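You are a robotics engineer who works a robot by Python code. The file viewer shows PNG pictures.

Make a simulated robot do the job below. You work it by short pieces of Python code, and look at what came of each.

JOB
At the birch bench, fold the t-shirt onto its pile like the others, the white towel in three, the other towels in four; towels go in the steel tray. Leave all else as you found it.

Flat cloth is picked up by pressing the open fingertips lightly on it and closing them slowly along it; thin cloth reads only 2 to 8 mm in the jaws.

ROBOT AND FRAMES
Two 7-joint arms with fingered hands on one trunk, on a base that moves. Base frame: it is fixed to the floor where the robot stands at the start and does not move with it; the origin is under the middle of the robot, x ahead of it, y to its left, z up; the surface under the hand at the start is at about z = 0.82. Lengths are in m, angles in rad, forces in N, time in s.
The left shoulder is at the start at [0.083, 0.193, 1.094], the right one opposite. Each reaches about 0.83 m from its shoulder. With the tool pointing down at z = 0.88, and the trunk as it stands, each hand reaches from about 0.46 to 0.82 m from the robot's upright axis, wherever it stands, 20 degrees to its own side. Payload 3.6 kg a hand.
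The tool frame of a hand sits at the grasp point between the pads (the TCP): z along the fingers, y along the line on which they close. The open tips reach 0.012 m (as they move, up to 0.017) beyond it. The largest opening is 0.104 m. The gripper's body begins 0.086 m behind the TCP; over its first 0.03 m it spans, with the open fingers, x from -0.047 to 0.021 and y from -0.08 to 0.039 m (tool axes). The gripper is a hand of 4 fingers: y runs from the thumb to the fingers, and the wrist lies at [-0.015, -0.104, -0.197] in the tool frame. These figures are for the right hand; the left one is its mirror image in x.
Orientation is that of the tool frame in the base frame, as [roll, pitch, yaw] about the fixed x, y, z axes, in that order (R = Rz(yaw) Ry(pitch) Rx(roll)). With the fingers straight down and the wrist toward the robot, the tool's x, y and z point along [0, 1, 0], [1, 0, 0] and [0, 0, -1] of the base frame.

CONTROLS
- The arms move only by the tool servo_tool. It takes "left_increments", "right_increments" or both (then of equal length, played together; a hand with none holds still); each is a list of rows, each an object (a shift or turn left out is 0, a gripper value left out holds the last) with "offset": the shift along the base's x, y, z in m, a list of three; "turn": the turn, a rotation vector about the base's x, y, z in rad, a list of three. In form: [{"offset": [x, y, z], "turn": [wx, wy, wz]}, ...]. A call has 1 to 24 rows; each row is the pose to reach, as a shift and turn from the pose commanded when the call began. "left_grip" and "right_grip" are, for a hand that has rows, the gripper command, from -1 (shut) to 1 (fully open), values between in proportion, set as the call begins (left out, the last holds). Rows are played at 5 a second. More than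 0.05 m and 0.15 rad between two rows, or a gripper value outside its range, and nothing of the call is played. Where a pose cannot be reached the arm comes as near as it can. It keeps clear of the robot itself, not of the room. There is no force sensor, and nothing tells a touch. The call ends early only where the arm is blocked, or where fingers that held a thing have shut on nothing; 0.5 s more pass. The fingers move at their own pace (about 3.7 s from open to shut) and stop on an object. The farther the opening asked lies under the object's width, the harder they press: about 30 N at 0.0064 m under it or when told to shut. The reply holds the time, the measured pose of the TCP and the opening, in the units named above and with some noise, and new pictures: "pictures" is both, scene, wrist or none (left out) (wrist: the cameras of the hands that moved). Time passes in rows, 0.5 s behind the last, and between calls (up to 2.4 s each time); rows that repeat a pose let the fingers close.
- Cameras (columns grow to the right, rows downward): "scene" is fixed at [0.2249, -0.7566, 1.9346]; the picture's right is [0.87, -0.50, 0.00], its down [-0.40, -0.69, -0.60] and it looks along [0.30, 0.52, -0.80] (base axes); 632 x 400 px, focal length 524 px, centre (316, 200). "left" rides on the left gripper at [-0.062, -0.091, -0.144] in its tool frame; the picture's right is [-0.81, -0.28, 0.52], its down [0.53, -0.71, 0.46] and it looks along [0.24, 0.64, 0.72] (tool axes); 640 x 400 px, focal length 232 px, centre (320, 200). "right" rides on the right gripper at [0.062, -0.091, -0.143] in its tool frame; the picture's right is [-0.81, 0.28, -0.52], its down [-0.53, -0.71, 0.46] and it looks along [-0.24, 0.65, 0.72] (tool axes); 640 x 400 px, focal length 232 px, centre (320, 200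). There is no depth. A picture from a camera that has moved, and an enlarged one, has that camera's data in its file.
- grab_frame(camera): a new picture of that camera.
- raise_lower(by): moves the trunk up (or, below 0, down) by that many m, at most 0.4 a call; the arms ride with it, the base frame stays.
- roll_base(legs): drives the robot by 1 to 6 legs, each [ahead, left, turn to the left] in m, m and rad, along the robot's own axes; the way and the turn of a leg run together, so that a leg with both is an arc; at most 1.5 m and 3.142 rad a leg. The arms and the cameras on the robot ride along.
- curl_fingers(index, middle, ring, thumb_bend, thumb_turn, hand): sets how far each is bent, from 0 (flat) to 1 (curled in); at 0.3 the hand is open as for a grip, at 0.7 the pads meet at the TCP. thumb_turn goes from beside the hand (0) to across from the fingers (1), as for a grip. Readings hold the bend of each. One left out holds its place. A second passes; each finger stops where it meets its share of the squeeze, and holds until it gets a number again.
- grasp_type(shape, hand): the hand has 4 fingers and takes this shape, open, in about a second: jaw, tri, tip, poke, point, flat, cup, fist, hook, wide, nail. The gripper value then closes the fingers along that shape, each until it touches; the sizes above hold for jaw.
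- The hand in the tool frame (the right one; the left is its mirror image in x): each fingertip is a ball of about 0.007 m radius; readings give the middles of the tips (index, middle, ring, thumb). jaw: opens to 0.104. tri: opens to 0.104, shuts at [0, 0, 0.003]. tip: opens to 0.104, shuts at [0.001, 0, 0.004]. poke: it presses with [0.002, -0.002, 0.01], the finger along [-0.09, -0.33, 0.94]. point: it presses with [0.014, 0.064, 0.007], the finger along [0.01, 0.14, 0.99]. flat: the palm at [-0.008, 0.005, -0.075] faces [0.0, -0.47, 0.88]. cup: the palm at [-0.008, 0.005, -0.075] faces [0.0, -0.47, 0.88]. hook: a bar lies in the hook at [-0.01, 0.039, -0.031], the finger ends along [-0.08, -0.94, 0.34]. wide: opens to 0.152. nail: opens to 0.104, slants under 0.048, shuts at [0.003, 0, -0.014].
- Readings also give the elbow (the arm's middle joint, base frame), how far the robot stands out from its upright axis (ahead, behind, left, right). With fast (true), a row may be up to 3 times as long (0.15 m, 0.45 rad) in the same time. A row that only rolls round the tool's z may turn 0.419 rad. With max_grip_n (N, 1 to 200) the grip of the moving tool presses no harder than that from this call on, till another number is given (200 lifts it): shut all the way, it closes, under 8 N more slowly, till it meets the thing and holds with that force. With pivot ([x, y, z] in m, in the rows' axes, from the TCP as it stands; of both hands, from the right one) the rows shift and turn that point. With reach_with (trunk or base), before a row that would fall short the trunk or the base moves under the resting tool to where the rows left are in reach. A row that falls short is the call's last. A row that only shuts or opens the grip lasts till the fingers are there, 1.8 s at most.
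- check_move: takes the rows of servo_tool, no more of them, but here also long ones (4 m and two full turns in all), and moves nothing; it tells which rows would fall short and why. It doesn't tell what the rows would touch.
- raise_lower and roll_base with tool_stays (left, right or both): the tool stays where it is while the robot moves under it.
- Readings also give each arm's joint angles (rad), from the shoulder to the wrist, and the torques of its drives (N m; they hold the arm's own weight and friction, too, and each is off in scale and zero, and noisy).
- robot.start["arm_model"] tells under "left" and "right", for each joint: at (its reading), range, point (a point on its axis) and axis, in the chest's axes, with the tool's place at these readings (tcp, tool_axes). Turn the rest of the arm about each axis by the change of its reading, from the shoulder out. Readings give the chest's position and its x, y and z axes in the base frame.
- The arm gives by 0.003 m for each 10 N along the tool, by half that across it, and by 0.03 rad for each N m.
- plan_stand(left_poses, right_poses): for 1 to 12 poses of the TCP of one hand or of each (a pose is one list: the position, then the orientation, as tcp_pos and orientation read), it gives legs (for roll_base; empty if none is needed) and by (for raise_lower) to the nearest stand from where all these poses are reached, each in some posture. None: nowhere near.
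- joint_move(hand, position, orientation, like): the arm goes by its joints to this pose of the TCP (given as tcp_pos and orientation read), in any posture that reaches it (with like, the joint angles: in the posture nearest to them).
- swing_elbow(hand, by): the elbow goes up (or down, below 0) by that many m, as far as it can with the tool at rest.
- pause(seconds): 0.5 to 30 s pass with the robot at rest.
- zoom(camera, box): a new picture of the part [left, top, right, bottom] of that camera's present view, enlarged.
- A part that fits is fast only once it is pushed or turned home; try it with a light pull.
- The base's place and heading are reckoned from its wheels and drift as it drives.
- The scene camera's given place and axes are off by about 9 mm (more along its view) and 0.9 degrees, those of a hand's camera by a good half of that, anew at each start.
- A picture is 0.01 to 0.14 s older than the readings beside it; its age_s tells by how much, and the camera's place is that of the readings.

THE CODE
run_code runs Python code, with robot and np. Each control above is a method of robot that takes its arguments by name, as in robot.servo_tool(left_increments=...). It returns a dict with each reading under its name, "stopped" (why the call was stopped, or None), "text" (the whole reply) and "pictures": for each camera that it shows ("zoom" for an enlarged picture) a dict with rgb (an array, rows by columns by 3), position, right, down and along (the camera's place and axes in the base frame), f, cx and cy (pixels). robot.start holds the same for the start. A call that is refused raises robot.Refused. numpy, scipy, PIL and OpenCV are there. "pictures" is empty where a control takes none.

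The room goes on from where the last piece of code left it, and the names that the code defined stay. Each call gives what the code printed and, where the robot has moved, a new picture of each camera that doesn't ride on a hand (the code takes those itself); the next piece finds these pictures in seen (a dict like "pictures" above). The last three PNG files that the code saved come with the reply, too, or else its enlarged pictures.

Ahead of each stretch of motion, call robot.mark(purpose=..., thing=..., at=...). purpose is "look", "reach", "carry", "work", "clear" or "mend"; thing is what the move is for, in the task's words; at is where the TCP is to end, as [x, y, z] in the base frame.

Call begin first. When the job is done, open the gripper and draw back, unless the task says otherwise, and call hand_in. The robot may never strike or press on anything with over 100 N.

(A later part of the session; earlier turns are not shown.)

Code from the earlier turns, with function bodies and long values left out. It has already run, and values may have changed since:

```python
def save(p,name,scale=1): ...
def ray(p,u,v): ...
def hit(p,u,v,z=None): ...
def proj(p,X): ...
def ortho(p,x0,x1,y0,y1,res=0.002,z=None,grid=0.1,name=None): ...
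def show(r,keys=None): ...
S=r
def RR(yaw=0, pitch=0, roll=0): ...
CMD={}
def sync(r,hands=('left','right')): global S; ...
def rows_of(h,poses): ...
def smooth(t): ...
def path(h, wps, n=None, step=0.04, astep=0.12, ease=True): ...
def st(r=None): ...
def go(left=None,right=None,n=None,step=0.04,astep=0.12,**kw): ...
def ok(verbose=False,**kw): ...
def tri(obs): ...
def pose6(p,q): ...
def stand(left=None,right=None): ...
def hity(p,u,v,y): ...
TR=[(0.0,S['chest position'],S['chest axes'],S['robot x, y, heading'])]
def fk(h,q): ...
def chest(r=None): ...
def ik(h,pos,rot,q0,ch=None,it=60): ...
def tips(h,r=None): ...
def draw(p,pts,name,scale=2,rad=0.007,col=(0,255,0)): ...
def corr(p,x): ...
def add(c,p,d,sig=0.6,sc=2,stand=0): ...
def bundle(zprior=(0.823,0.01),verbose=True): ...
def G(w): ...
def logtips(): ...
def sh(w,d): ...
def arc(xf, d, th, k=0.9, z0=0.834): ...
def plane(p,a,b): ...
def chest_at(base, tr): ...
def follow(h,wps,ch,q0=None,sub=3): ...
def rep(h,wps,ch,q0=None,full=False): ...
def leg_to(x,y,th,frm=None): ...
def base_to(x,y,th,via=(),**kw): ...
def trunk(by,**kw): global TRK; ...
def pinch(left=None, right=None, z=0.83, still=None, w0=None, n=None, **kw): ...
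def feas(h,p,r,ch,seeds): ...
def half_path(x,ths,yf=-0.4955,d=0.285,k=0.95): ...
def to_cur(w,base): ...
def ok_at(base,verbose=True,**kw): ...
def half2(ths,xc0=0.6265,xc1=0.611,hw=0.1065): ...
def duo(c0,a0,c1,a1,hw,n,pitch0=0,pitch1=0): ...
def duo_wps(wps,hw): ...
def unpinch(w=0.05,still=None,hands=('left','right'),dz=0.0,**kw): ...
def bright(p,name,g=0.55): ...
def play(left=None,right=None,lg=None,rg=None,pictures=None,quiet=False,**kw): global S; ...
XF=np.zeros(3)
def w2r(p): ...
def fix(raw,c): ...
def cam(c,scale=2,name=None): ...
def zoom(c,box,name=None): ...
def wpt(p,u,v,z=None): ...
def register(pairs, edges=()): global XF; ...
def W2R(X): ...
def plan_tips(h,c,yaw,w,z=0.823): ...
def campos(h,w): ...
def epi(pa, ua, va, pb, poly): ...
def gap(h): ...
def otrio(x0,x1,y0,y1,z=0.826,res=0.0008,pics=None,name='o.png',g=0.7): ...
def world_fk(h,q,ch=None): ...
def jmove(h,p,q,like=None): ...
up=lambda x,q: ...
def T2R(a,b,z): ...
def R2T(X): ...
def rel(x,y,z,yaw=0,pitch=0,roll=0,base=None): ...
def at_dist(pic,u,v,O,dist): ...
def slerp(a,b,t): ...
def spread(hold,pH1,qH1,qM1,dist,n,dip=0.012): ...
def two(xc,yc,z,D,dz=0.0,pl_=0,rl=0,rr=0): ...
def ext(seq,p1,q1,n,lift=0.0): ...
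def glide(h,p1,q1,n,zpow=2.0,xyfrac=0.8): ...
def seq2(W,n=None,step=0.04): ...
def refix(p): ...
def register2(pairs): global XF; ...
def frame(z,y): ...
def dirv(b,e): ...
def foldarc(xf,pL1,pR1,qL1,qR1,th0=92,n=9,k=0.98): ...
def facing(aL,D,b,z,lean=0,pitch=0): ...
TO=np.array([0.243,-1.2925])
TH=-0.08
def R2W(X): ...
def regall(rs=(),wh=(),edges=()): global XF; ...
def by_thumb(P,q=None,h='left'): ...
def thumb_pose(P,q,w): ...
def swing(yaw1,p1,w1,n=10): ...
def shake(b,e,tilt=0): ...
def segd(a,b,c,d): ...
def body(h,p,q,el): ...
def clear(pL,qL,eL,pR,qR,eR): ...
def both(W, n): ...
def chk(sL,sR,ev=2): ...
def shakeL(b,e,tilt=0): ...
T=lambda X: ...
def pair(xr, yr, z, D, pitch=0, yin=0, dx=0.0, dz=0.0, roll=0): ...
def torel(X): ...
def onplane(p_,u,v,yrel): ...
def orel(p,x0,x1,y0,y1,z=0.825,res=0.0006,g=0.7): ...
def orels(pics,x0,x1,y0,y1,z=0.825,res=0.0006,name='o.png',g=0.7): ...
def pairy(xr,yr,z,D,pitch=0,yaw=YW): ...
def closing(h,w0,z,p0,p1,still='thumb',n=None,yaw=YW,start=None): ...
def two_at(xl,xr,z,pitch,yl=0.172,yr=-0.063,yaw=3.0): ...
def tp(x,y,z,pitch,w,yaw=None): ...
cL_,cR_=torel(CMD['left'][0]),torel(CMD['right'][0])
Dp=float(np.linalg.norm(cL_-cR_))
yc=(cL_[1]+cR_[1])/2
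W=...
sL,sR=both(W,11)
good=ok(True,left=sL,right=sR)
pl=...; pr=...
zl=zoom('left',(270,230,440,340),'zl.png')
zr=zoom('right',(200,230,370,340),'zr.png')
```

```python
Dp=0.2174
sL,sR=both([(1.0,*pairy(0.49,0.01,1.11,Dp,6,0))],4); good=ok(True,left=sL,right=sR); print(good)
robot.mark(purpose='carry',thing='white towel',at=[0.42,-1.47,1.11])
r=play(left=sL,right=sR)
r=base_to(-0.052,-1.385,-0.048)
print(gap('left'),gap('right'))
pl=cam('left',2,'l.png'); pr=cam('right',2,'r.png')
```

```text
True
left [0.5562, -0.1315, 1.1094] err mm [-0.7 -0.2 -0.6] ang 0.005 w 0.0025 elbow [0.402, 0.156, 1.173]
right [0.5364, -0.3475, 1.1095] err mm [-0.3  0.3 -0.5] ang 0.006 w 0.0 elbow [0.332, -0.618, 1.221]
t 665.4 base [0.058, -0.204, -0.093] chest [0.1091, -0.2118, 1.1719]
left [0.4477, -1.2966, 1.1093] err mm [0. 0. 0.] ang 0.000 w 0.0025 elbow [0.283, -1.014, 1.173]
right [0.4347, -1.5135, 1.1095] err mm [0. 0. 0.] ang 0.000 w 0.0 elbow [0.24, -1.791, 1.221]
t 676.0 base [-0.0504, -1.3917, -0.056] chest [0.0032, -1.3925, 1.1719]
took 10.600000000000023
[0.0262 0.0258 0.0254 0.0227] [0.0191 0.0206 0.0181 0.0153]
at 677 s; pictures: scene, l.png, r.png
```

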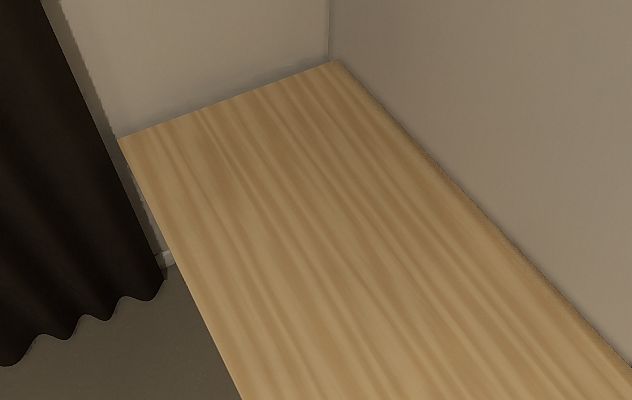

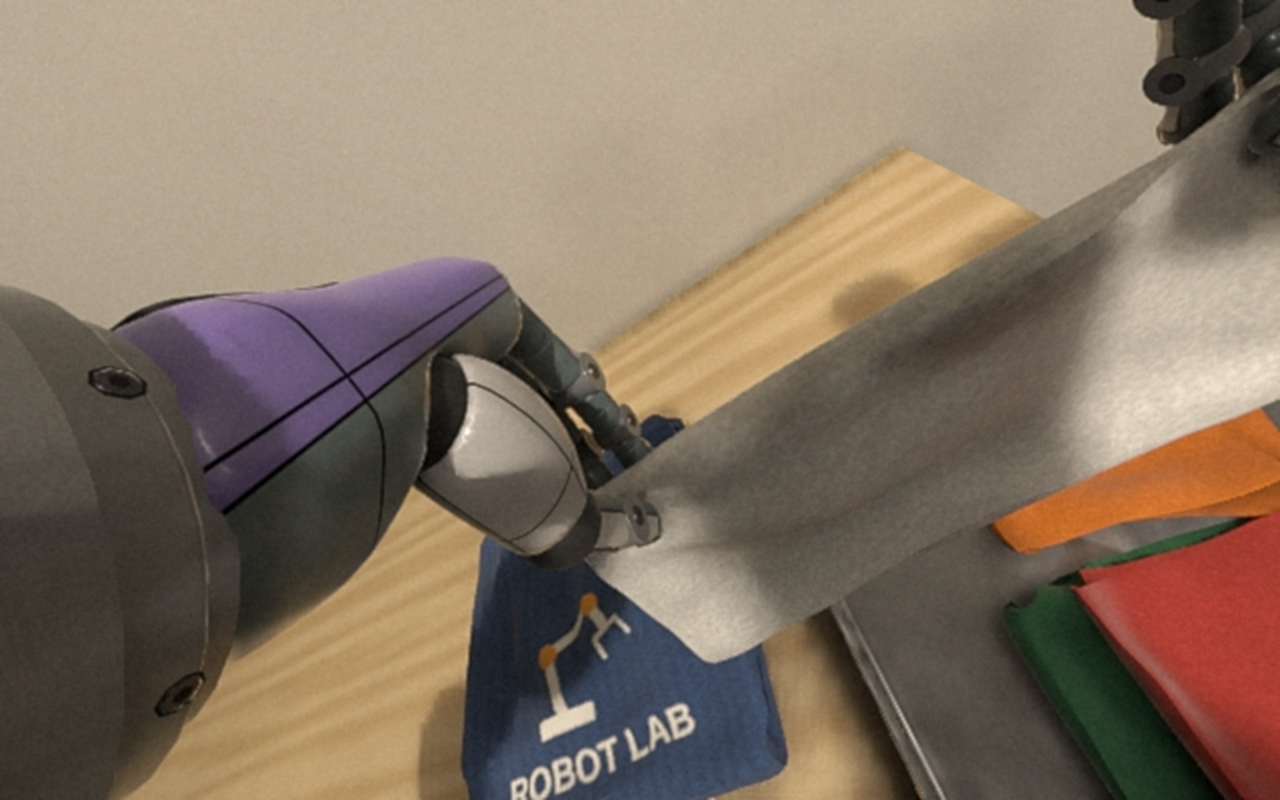

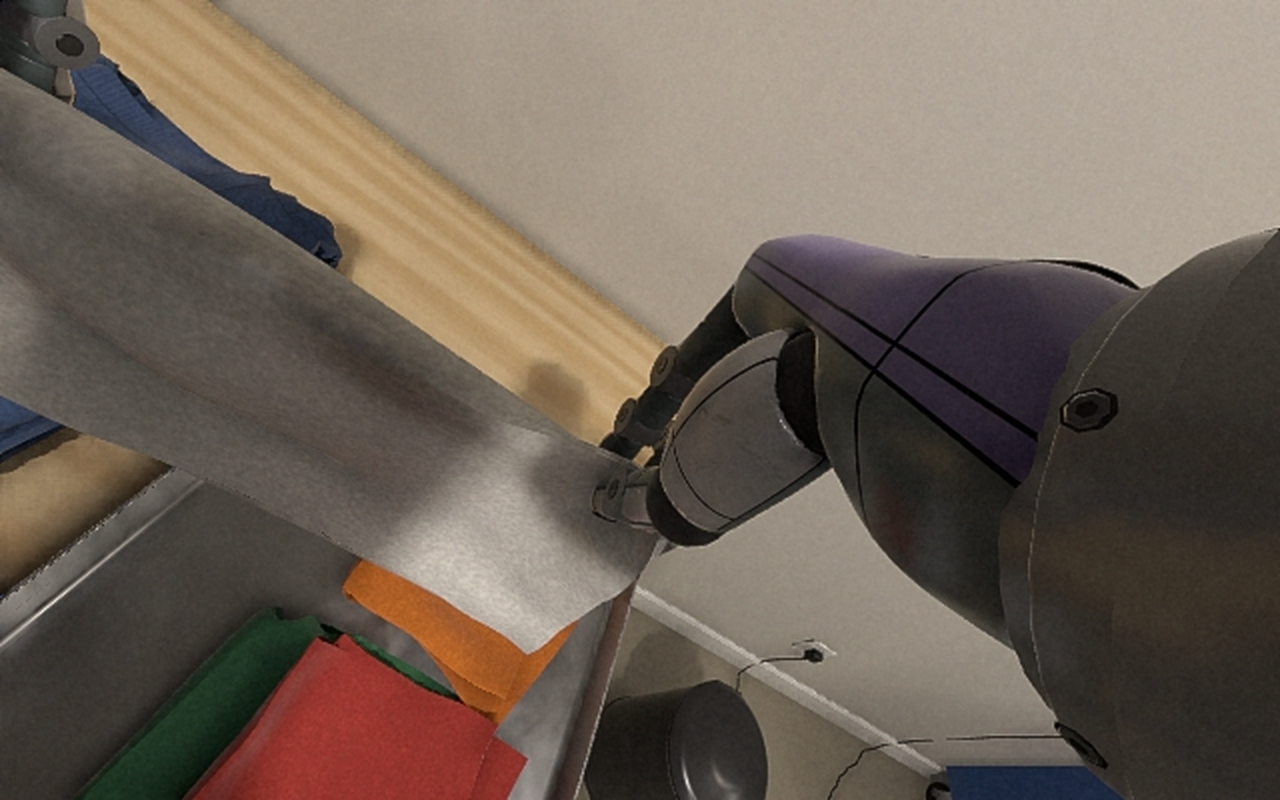

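```python
orels([pl,pr],0.25,0.80,-0.30,0.25,z=0.86,res=0.00087,name='o.png'); orels([pl,pr],0.25,0.80,-0.30,0.25,z=0.823,res=0.00087,name='o2.png')
zr=zoom('right',(0,200,340,400),'zr.png'); bright(zr,'zr.png',0.65)
```

```text
at 677 s; pictures: o.png, o2.png, zr.png
```

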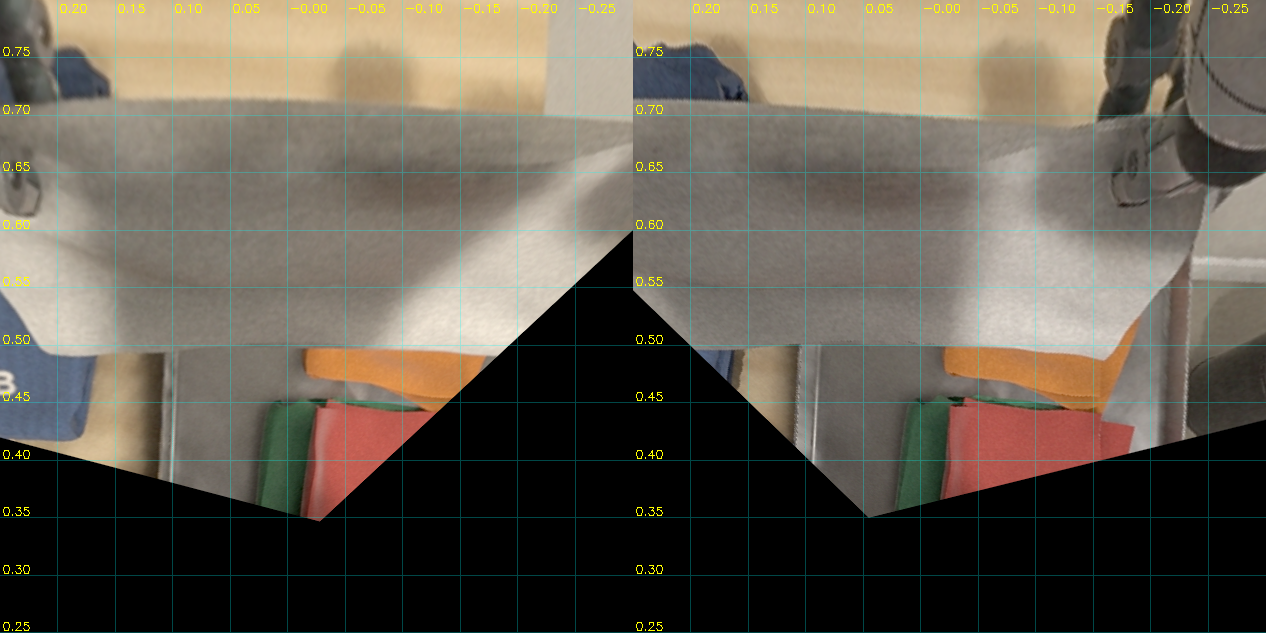

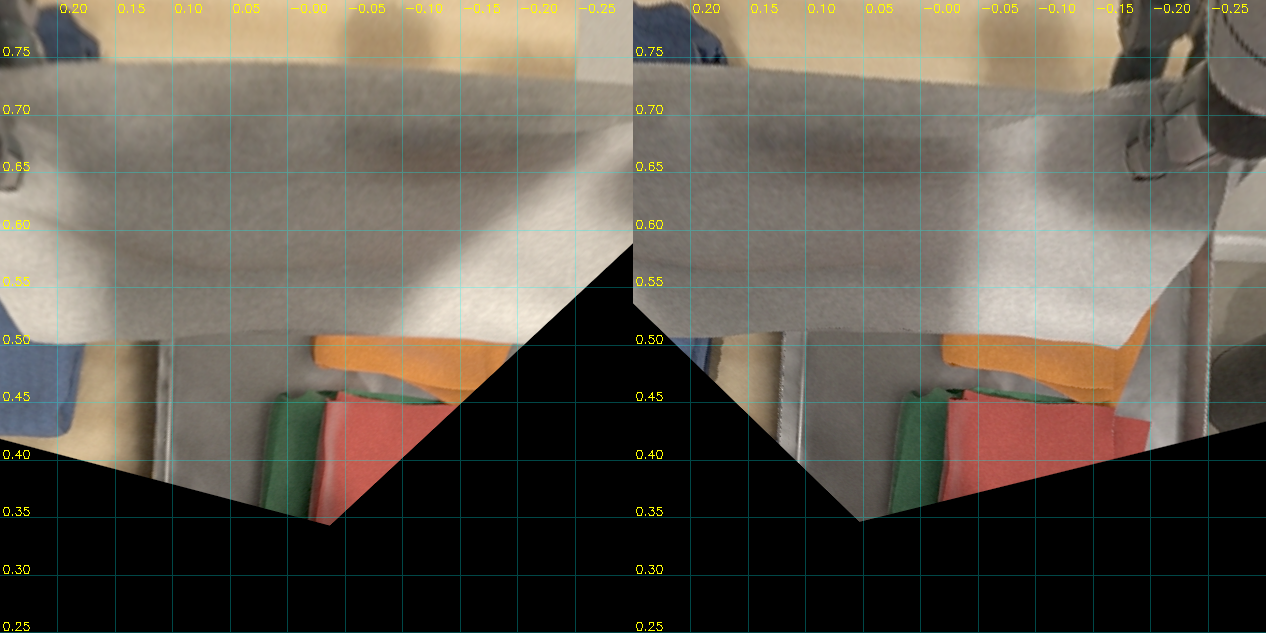

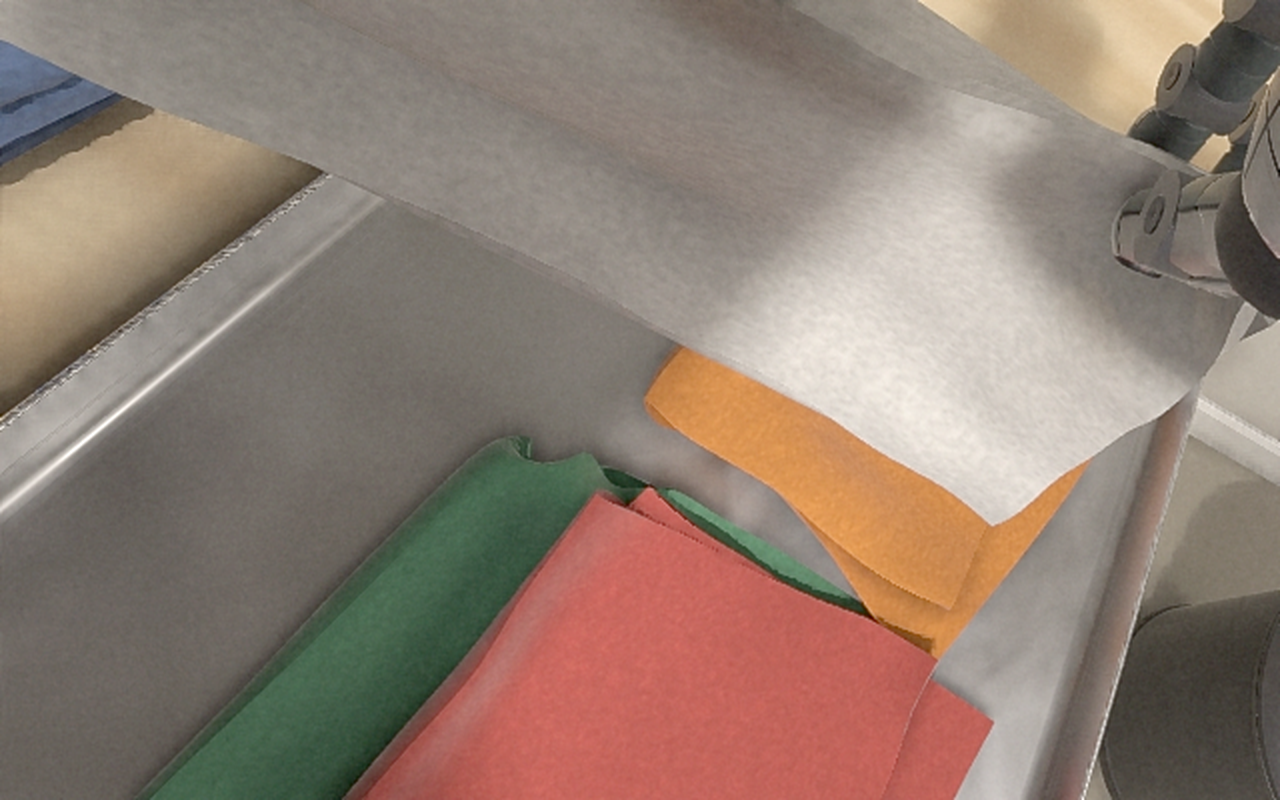

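```python
YC=-0.0645; TY=-1.5
W=[(0.6,*pairy(0.495,-0.05,1.06,Dp,4,TY*0.7)),(1.0,*pairy(0.498,YC+0.001,1.005,Dp,2,TY))]
sL,sR=both(W,8); good=ok(True,left=sL,right=sR); print(good)
if good:
    robot.mark(purpose='carry',thing='white towel',at=[float(x) for x in pairy(0.603,YC,0.85,Dp,-22,TY)[0][0]])
    r=play(left=sL,right=sR); print(gap('left'),gap('right'))
    pl=cam('left',2,'l.png'); pr=cam('right',2,'r.png'); orels([pl,pr],0.30,0.75,-0.30,0.17,z=0.86,res=0.00075,name='o.png')
```

```text
True
left [0.4523, -1.3744, 1.0044] err mm [ 0.1  0.2 -0.6] ang 0.005 w 0.0025 elbow [0.314, -1.071, 1.125]
right [0.4342, -1.5913, 1.0046] err mm [-0.1  0.  -0.4] ang 0.003 w 0.0 elbow [0.181, -1.848, 1.163]
t 678.9 base [-0.0503, -1.3916, -0.056] chest [0.0033, -1.3923, 1.1725]
[0.0262 0.0258 0.0254 0.0227] [0.0195 0.0215 0.0188 0.016 ]
at 680 s; pictures: scene, l.png, r.png, o.png
```

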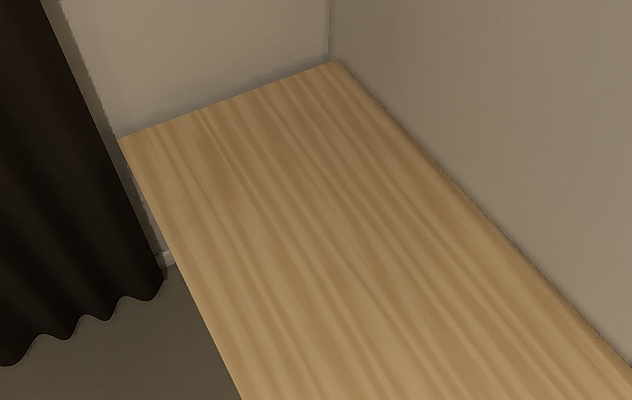

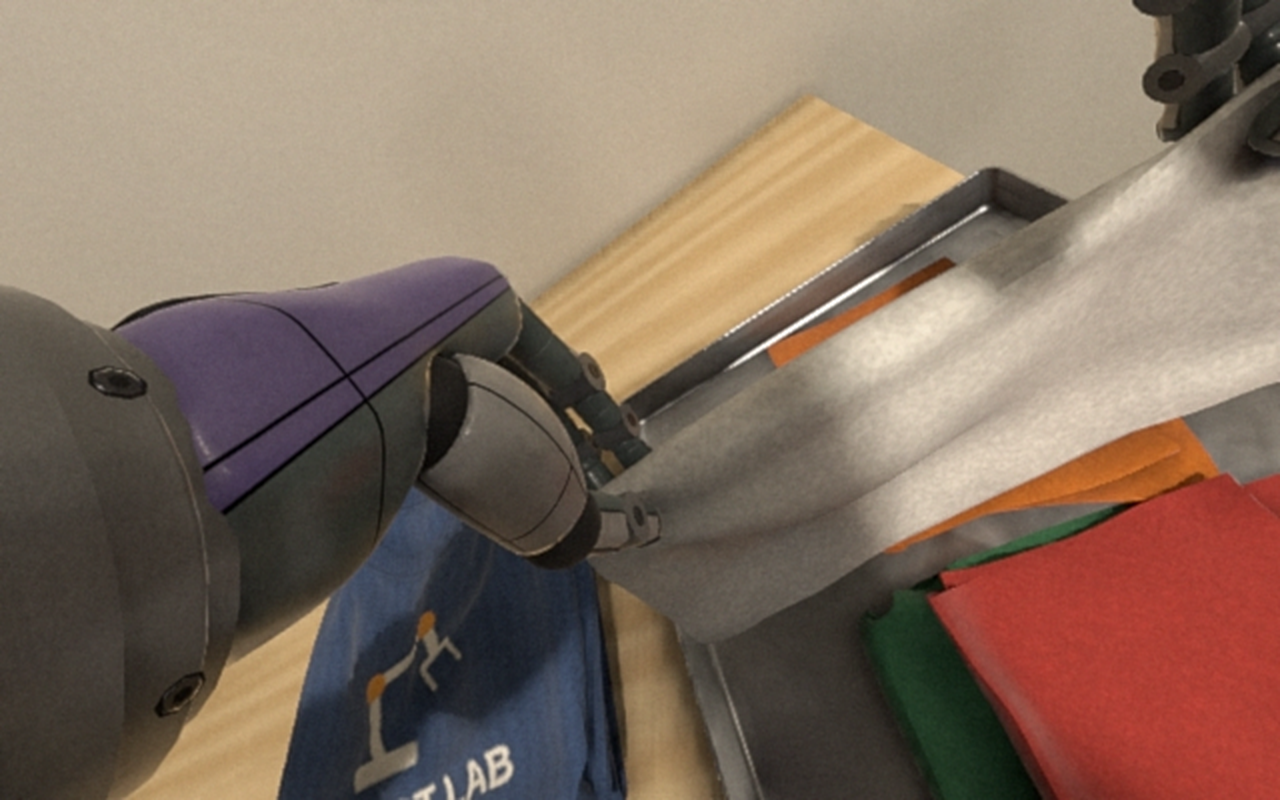

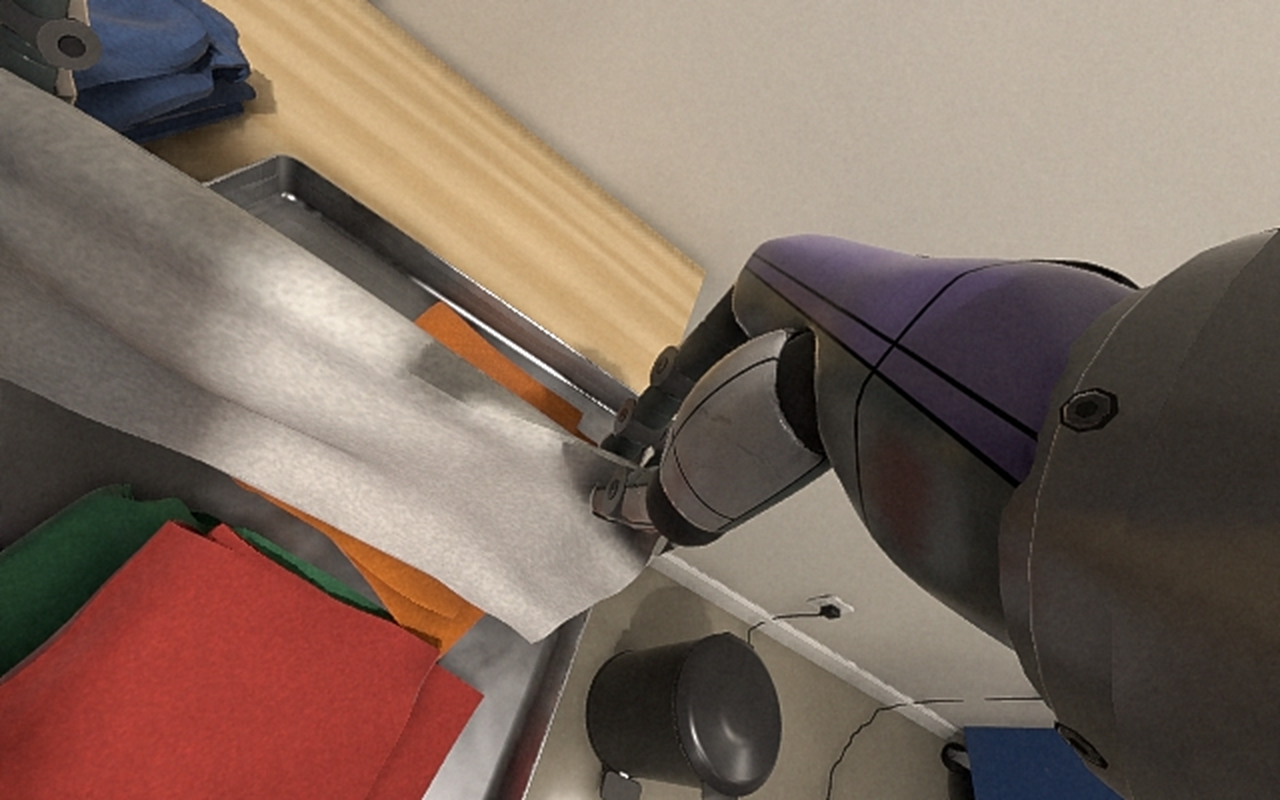

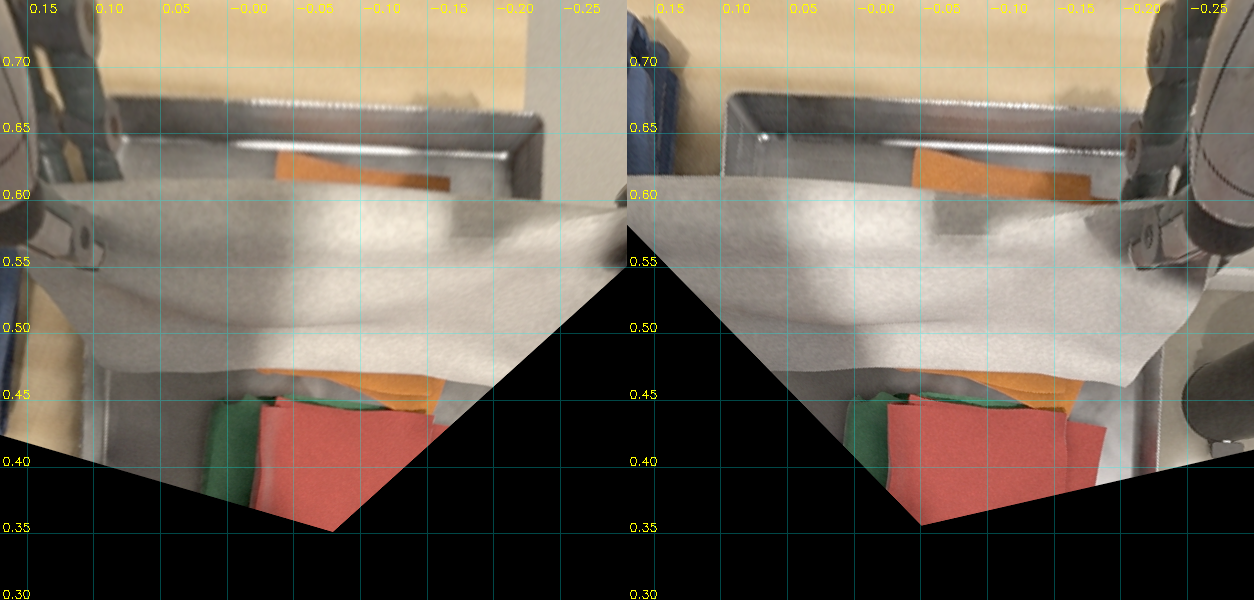

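```python
TY=-2.3
def pz(x,y,z,pitch,dz=0):
    (a,qa),(b,qb)=pairy(x,y,z,Dp,pitch,TY); return (a-[0,0,dz/2],qa),(b+[0,0,dz/2],qb)
W=[(0.18,*pz(0.501,-0.067,0.982,0,0.002)),(0.38,*pz(0.533,-0.068,0.961,-5,0.006)),(0.60,*pz(0.567,-0.0695,0.924,-12,0.009)),(0.82,*pz(0.594,-0.0705,0.884,-19,0.011)),(1.0,*pz(0.607,-0.071,0.860,-22,0.012))]
sL,sR=both(W,15); good=ok(True,left=sL,right=sR); print(good)
if good:
    r=play(left=sL,right=sR); print(gap('left'),gap('right'))
    pl=cam('left',2,'l.png'); pr=cam('right',2,'r.png'); orels([pl,pr],0.40,0.72,-0.28,0.15,z=0.845,res=0.00068,name='o.png')
```

```text
True
left [0.5627, -1.3885, 0.8539] err mm [ 0.5 -0.2 -0.1] ang 0.005 w 0.002 elbow [0.332, -1.17, 1.081]
right [0.5414, -1.6048, 0.8656] err mm [ 0.1 -0.1 -0.4] ang 0.003 w 0.0 elbow [0.266, -1.76, 1.115]
t 683.1 base [-0.0504, -1.3916, -0.056] chest [0.0033, -1.3923, 1.1728]
[0.0258 0.0268 0.0254 0.023 ] [0.0176 0.0229 0.0168 0.0173]
at 683 s; pictures: scene, l.png, r.png, o.png
```

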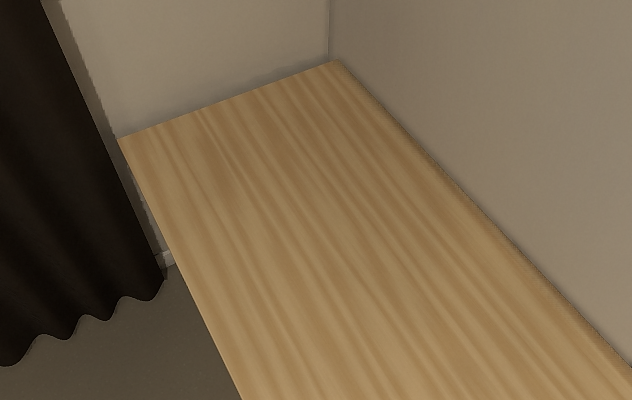

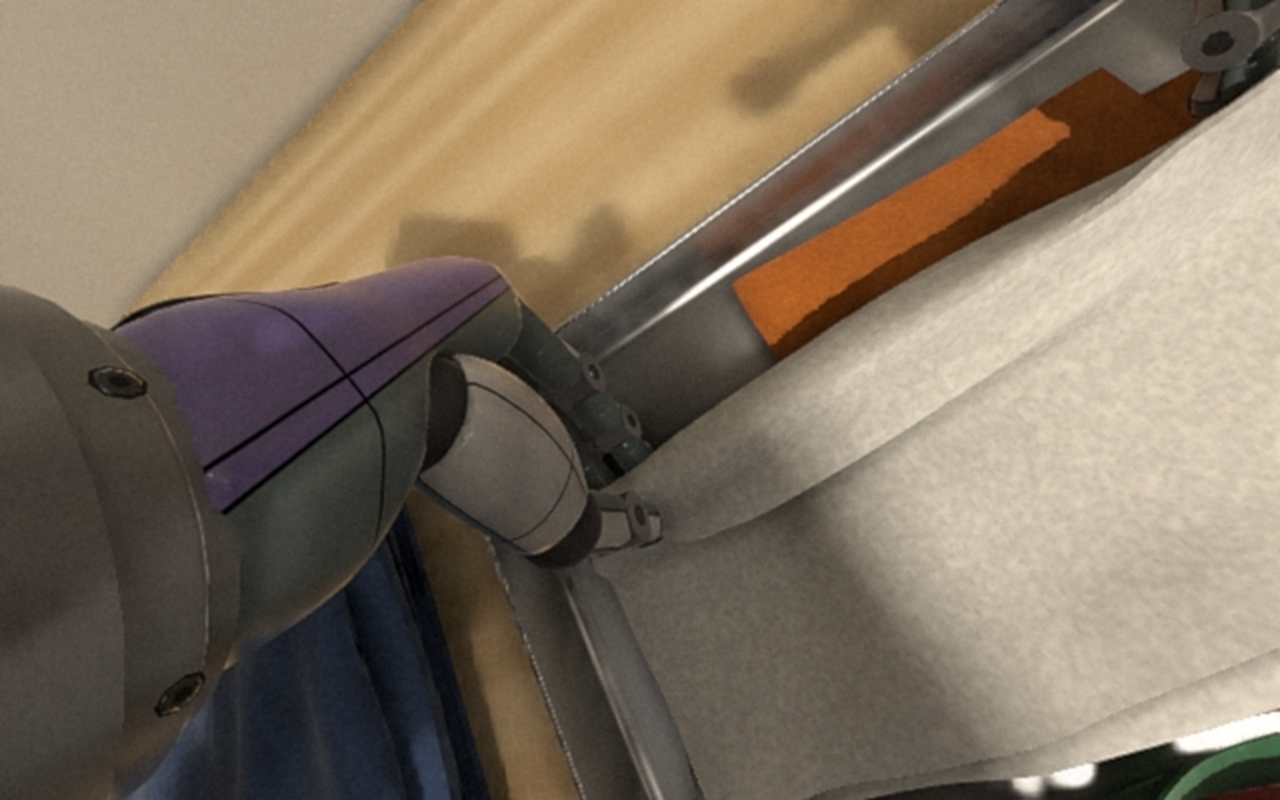

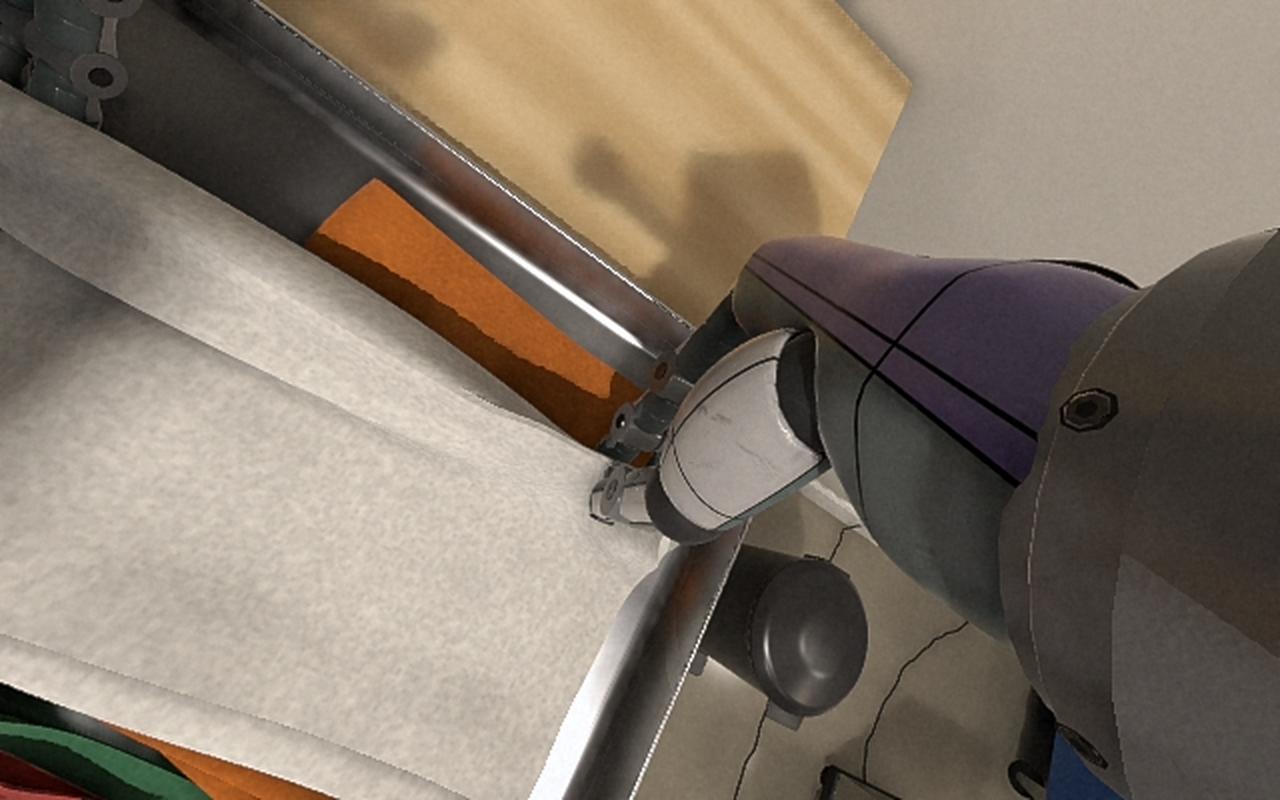

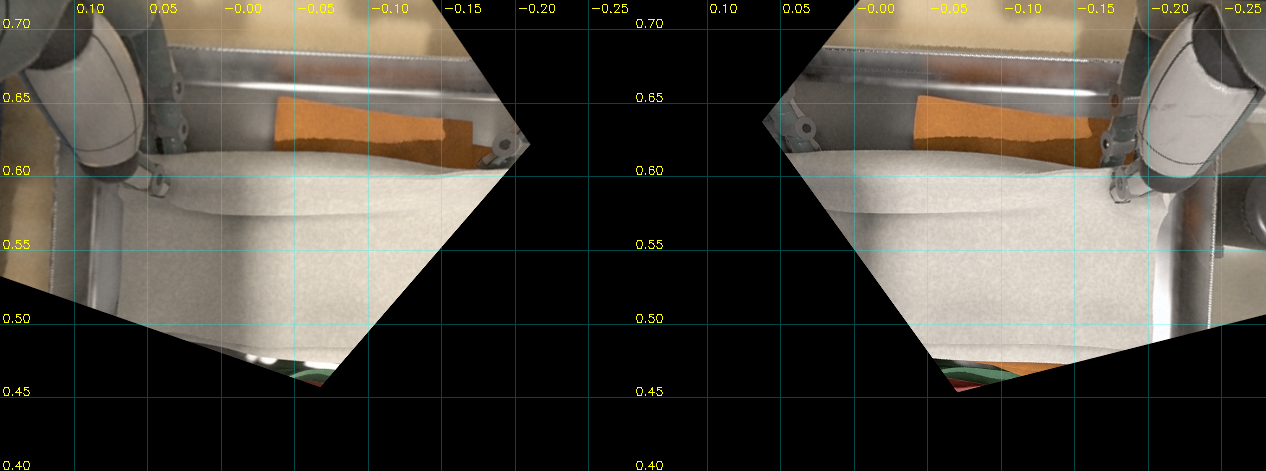

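```python
sL,sR=both([(1.0,*pz(0.613,-0.0712,0.859,-25,0.012))],2); r=play(left=sL,right=sR,quiet=True)
W=[(0.15,*pz(0.6135,-0.0712,0.861,-24,0.012)),(0.3,*pz(0.616,-0.0713,0.864,-21,0.012)),(0.48,*pz(0.627,-0.0718,0.872,-16,0.011)),(0.65,*pz(0.633,-0.072,0.905,-12,0.008)),(1.0,*pz(0.60,-0.071,1.02,-10,0.0))]
sL,sR=both(W,15); good=ok(True,left=sL,right=sR); print(good)
if good:
    robot.mark(purpose='clear',thing='white towel',at=[float(x) for x in sL[-1][0]])
    r=play(left=sL,right=sR,lg=G(0.034),rg=G(0.034))
    pl=cam('left',2,'l.png'); pr=cam('right',2,'r.png'); orels([pl,pr],0.36,0.72,-0.28,0.15,z=0.845,res=0.00068,name='o.png')
```

```text
True
left [0.5547, -1.3871, 1.0197] err mm [-0.4  0.8 -0.3] ang 0.004 w 0.0355 elbow [0.337, -1.132, 1.153]
right [0.5341, -1.604, 1.0197] err mm [-0.2  0.3 -0.3] ang 0.005 w 0.036 elbow [0.244, -1.793, 1.18]
t 687.4 base [-0.0504, -1.3916, -0.056] chest [0.0031, -1.3922, 1.1721]
at 687 s; pictures: scene, l.png, r.png, o.png
```

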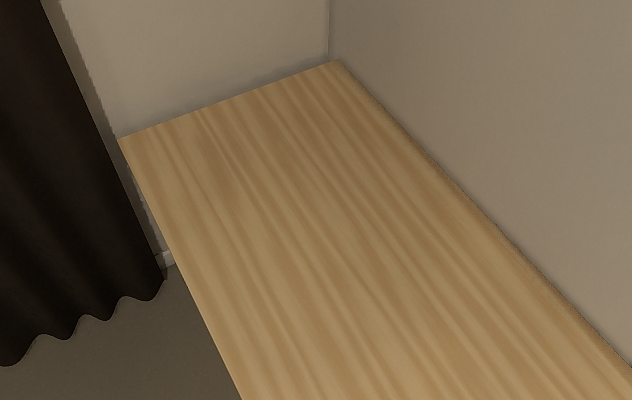

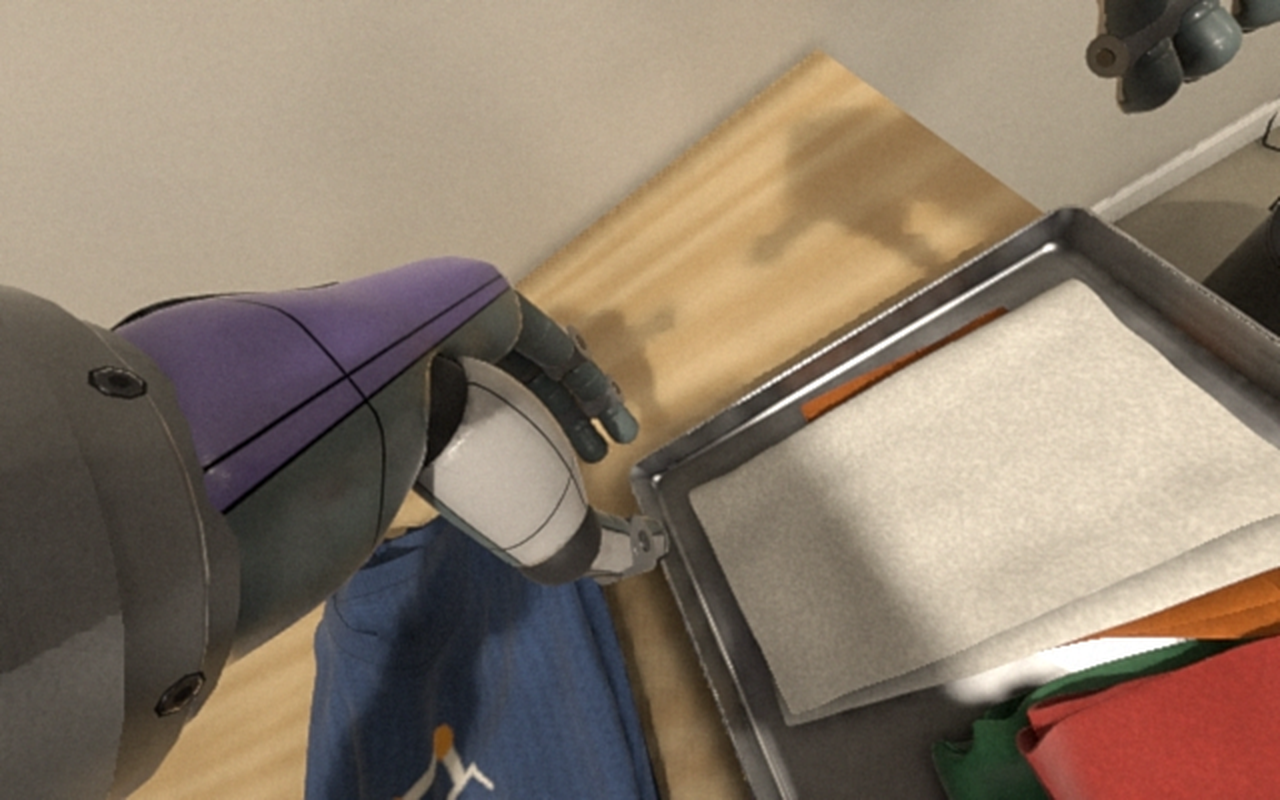

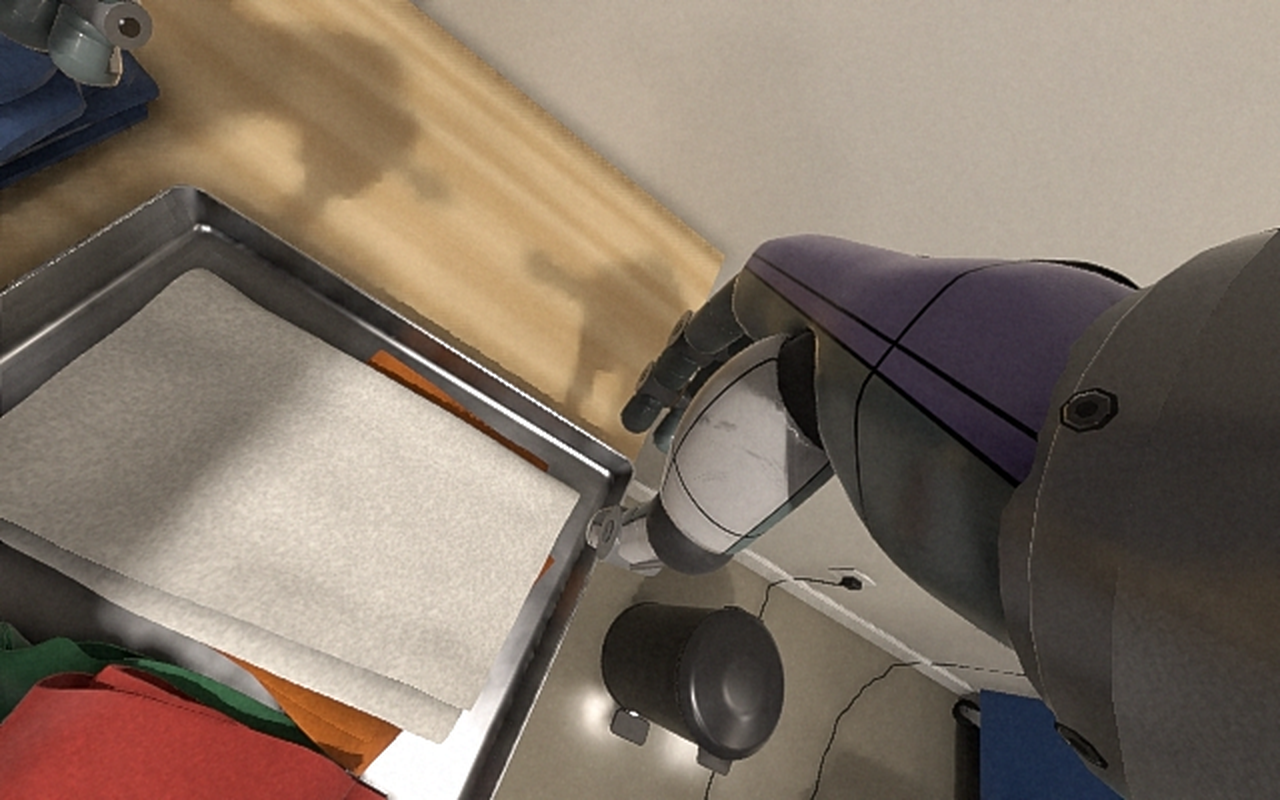

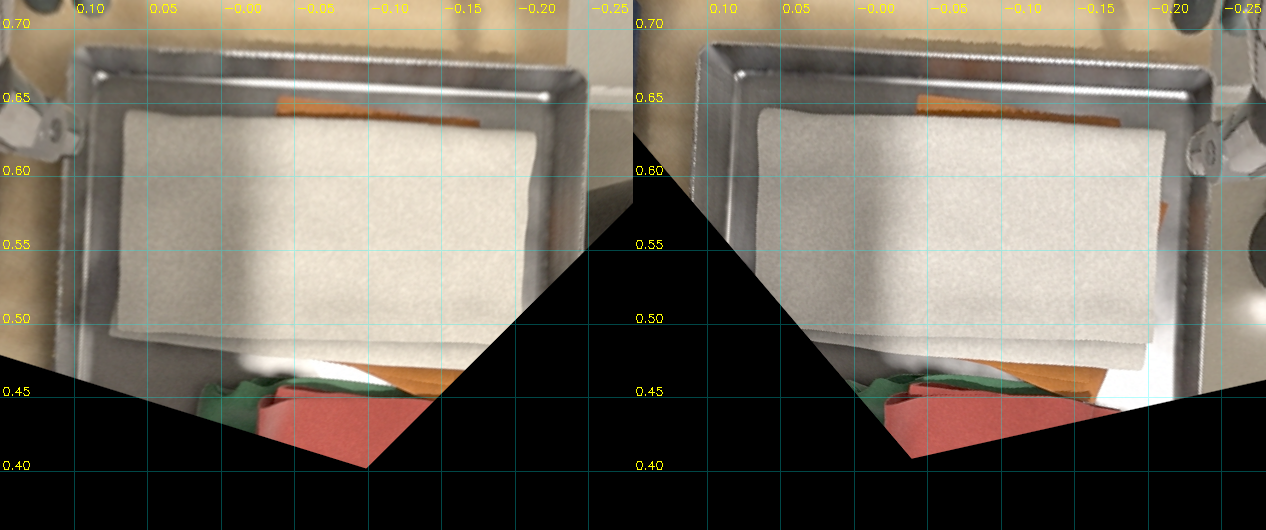

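```python
W=[(1.0,rel(0.44,0.12,1.10,0,-4),rel(0.44,-0.19,1.10,0,-4))]
sL,sR=both(W,10); good=ok(True,left=sL,right=sR); print(good)
if good:
    robot.mark(purpose='clear',thing='white towel',at=[float(x) for x in sL[-1][0]])
    r=play(left=sL,right=sR,lg=1,rg=1)
    pl=cam('left',2,'l.png'); pr=cam('right',2,'r.png'); orels([pl,pr],0.22,0.82,-0.30,0.50,z=0.85,res=0.00125,name='o.png')
```

```text
True
left [0.3952, -1.2962, 1.0997] err mm [-0.4  0.2 -0.3] ang 0.003 w 0.0963 elbow [0.2741, -1.006, 1.203]
right [0.3775, -1.606, 1.1003] err mm [-0.8 -0.1  0.3] ang 0.004 w 0.098 elbow [0.158, -1.858, 1.208]
t 689.8 base [-0.0504, -1.3916, -0.056] chest [0.0033, -1.3923, 1.171]
at 691 s; pictures: scene, l.png, r.png, o.png
```

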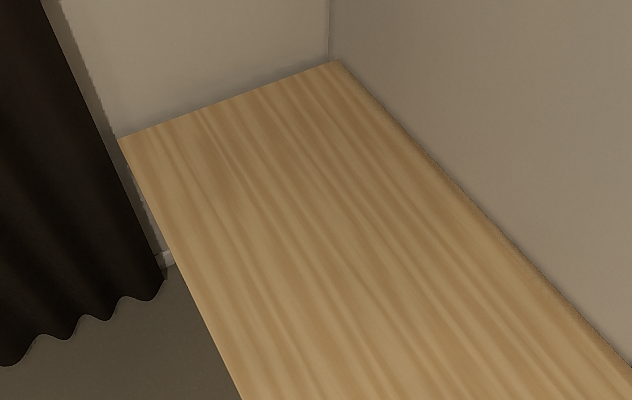

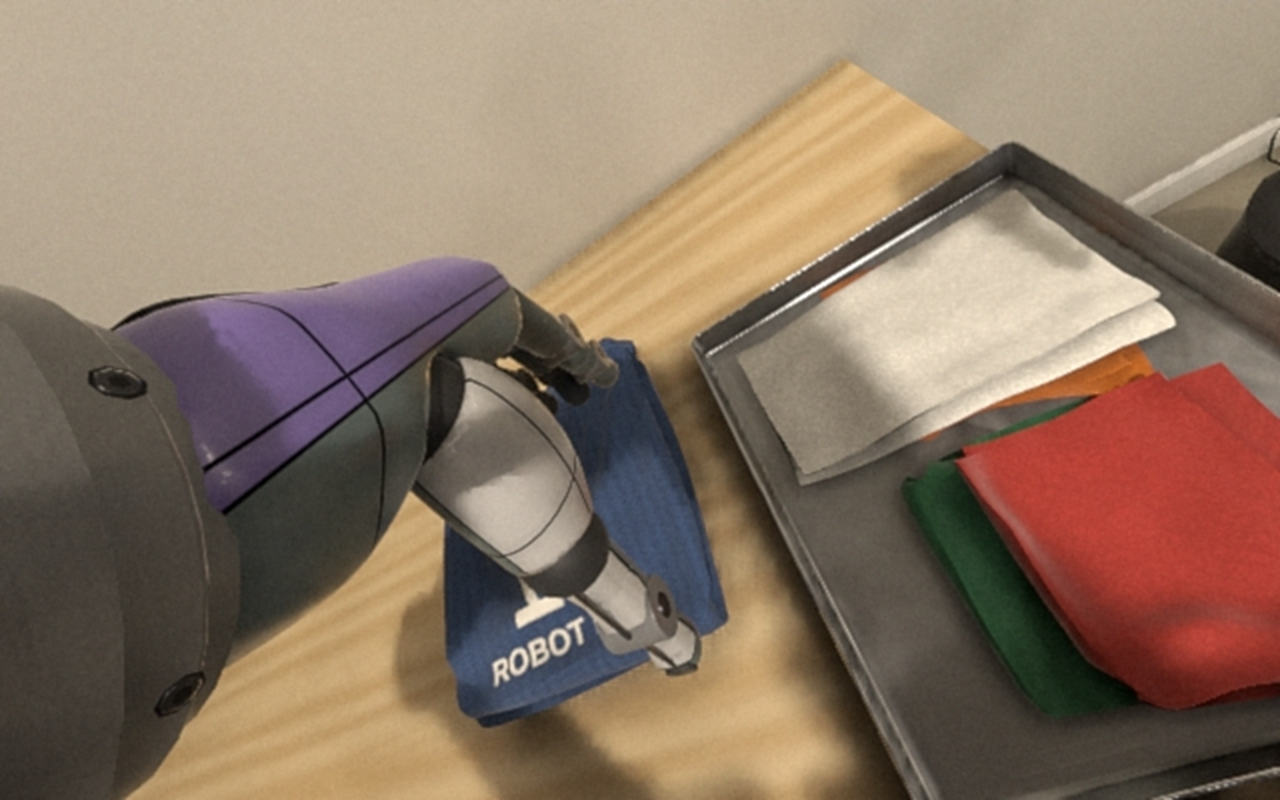

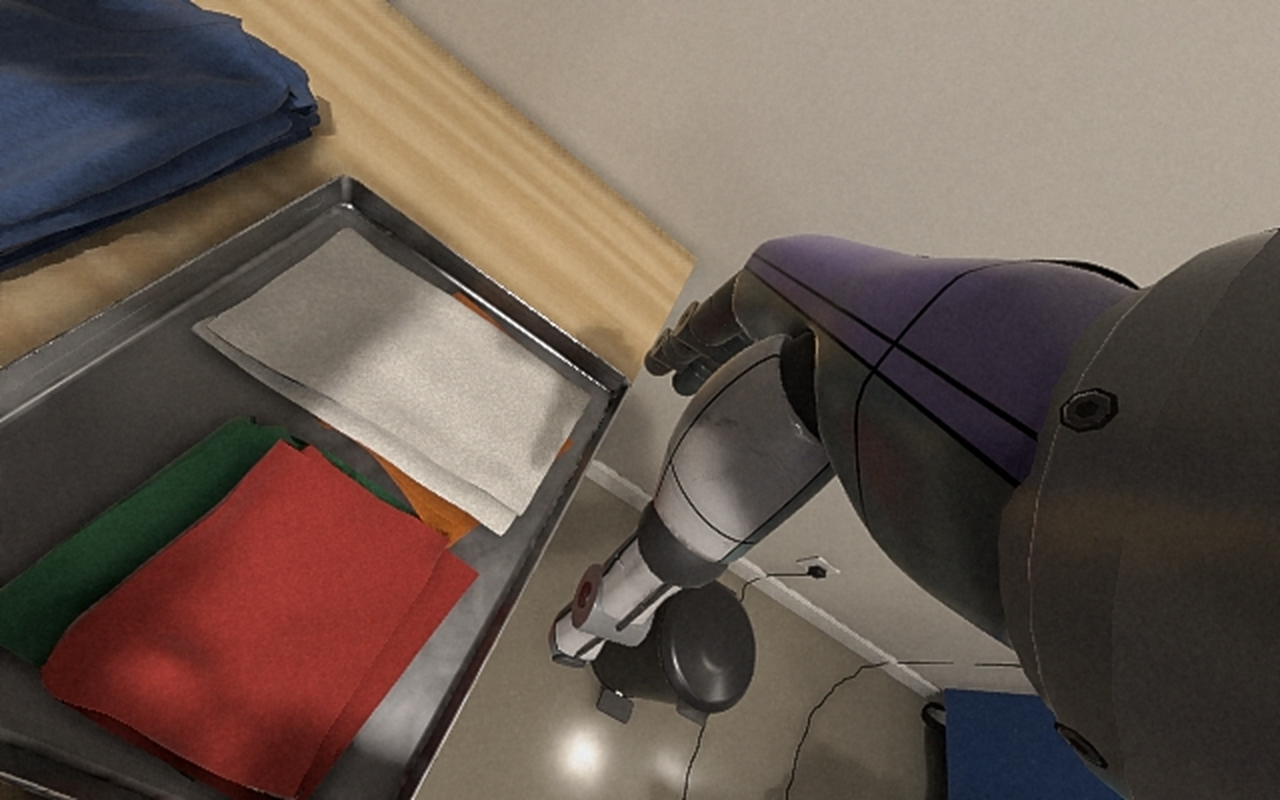

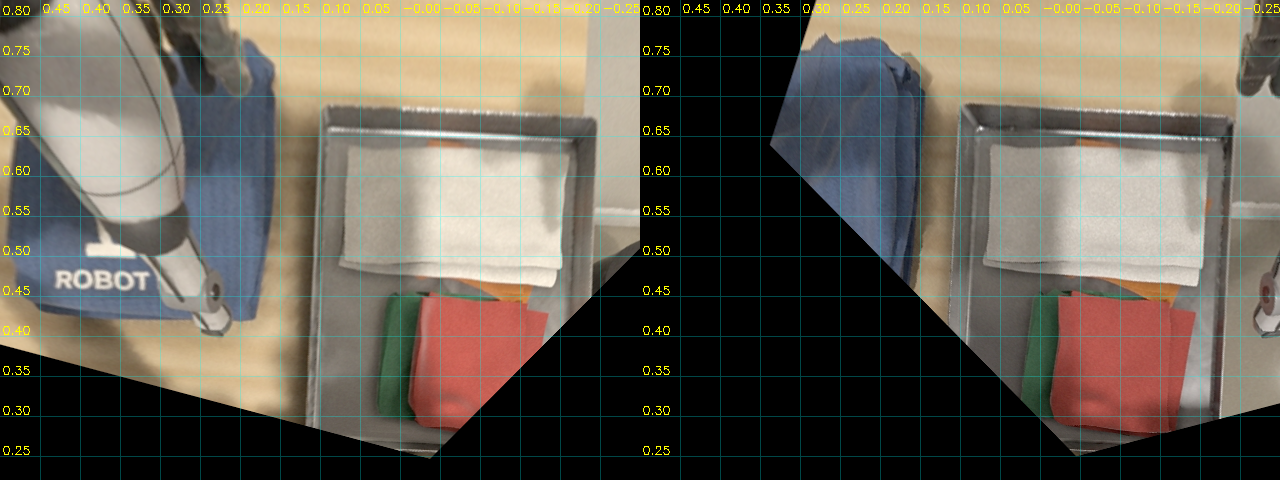

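Request:
hand_in()

```text
Handed in.
```

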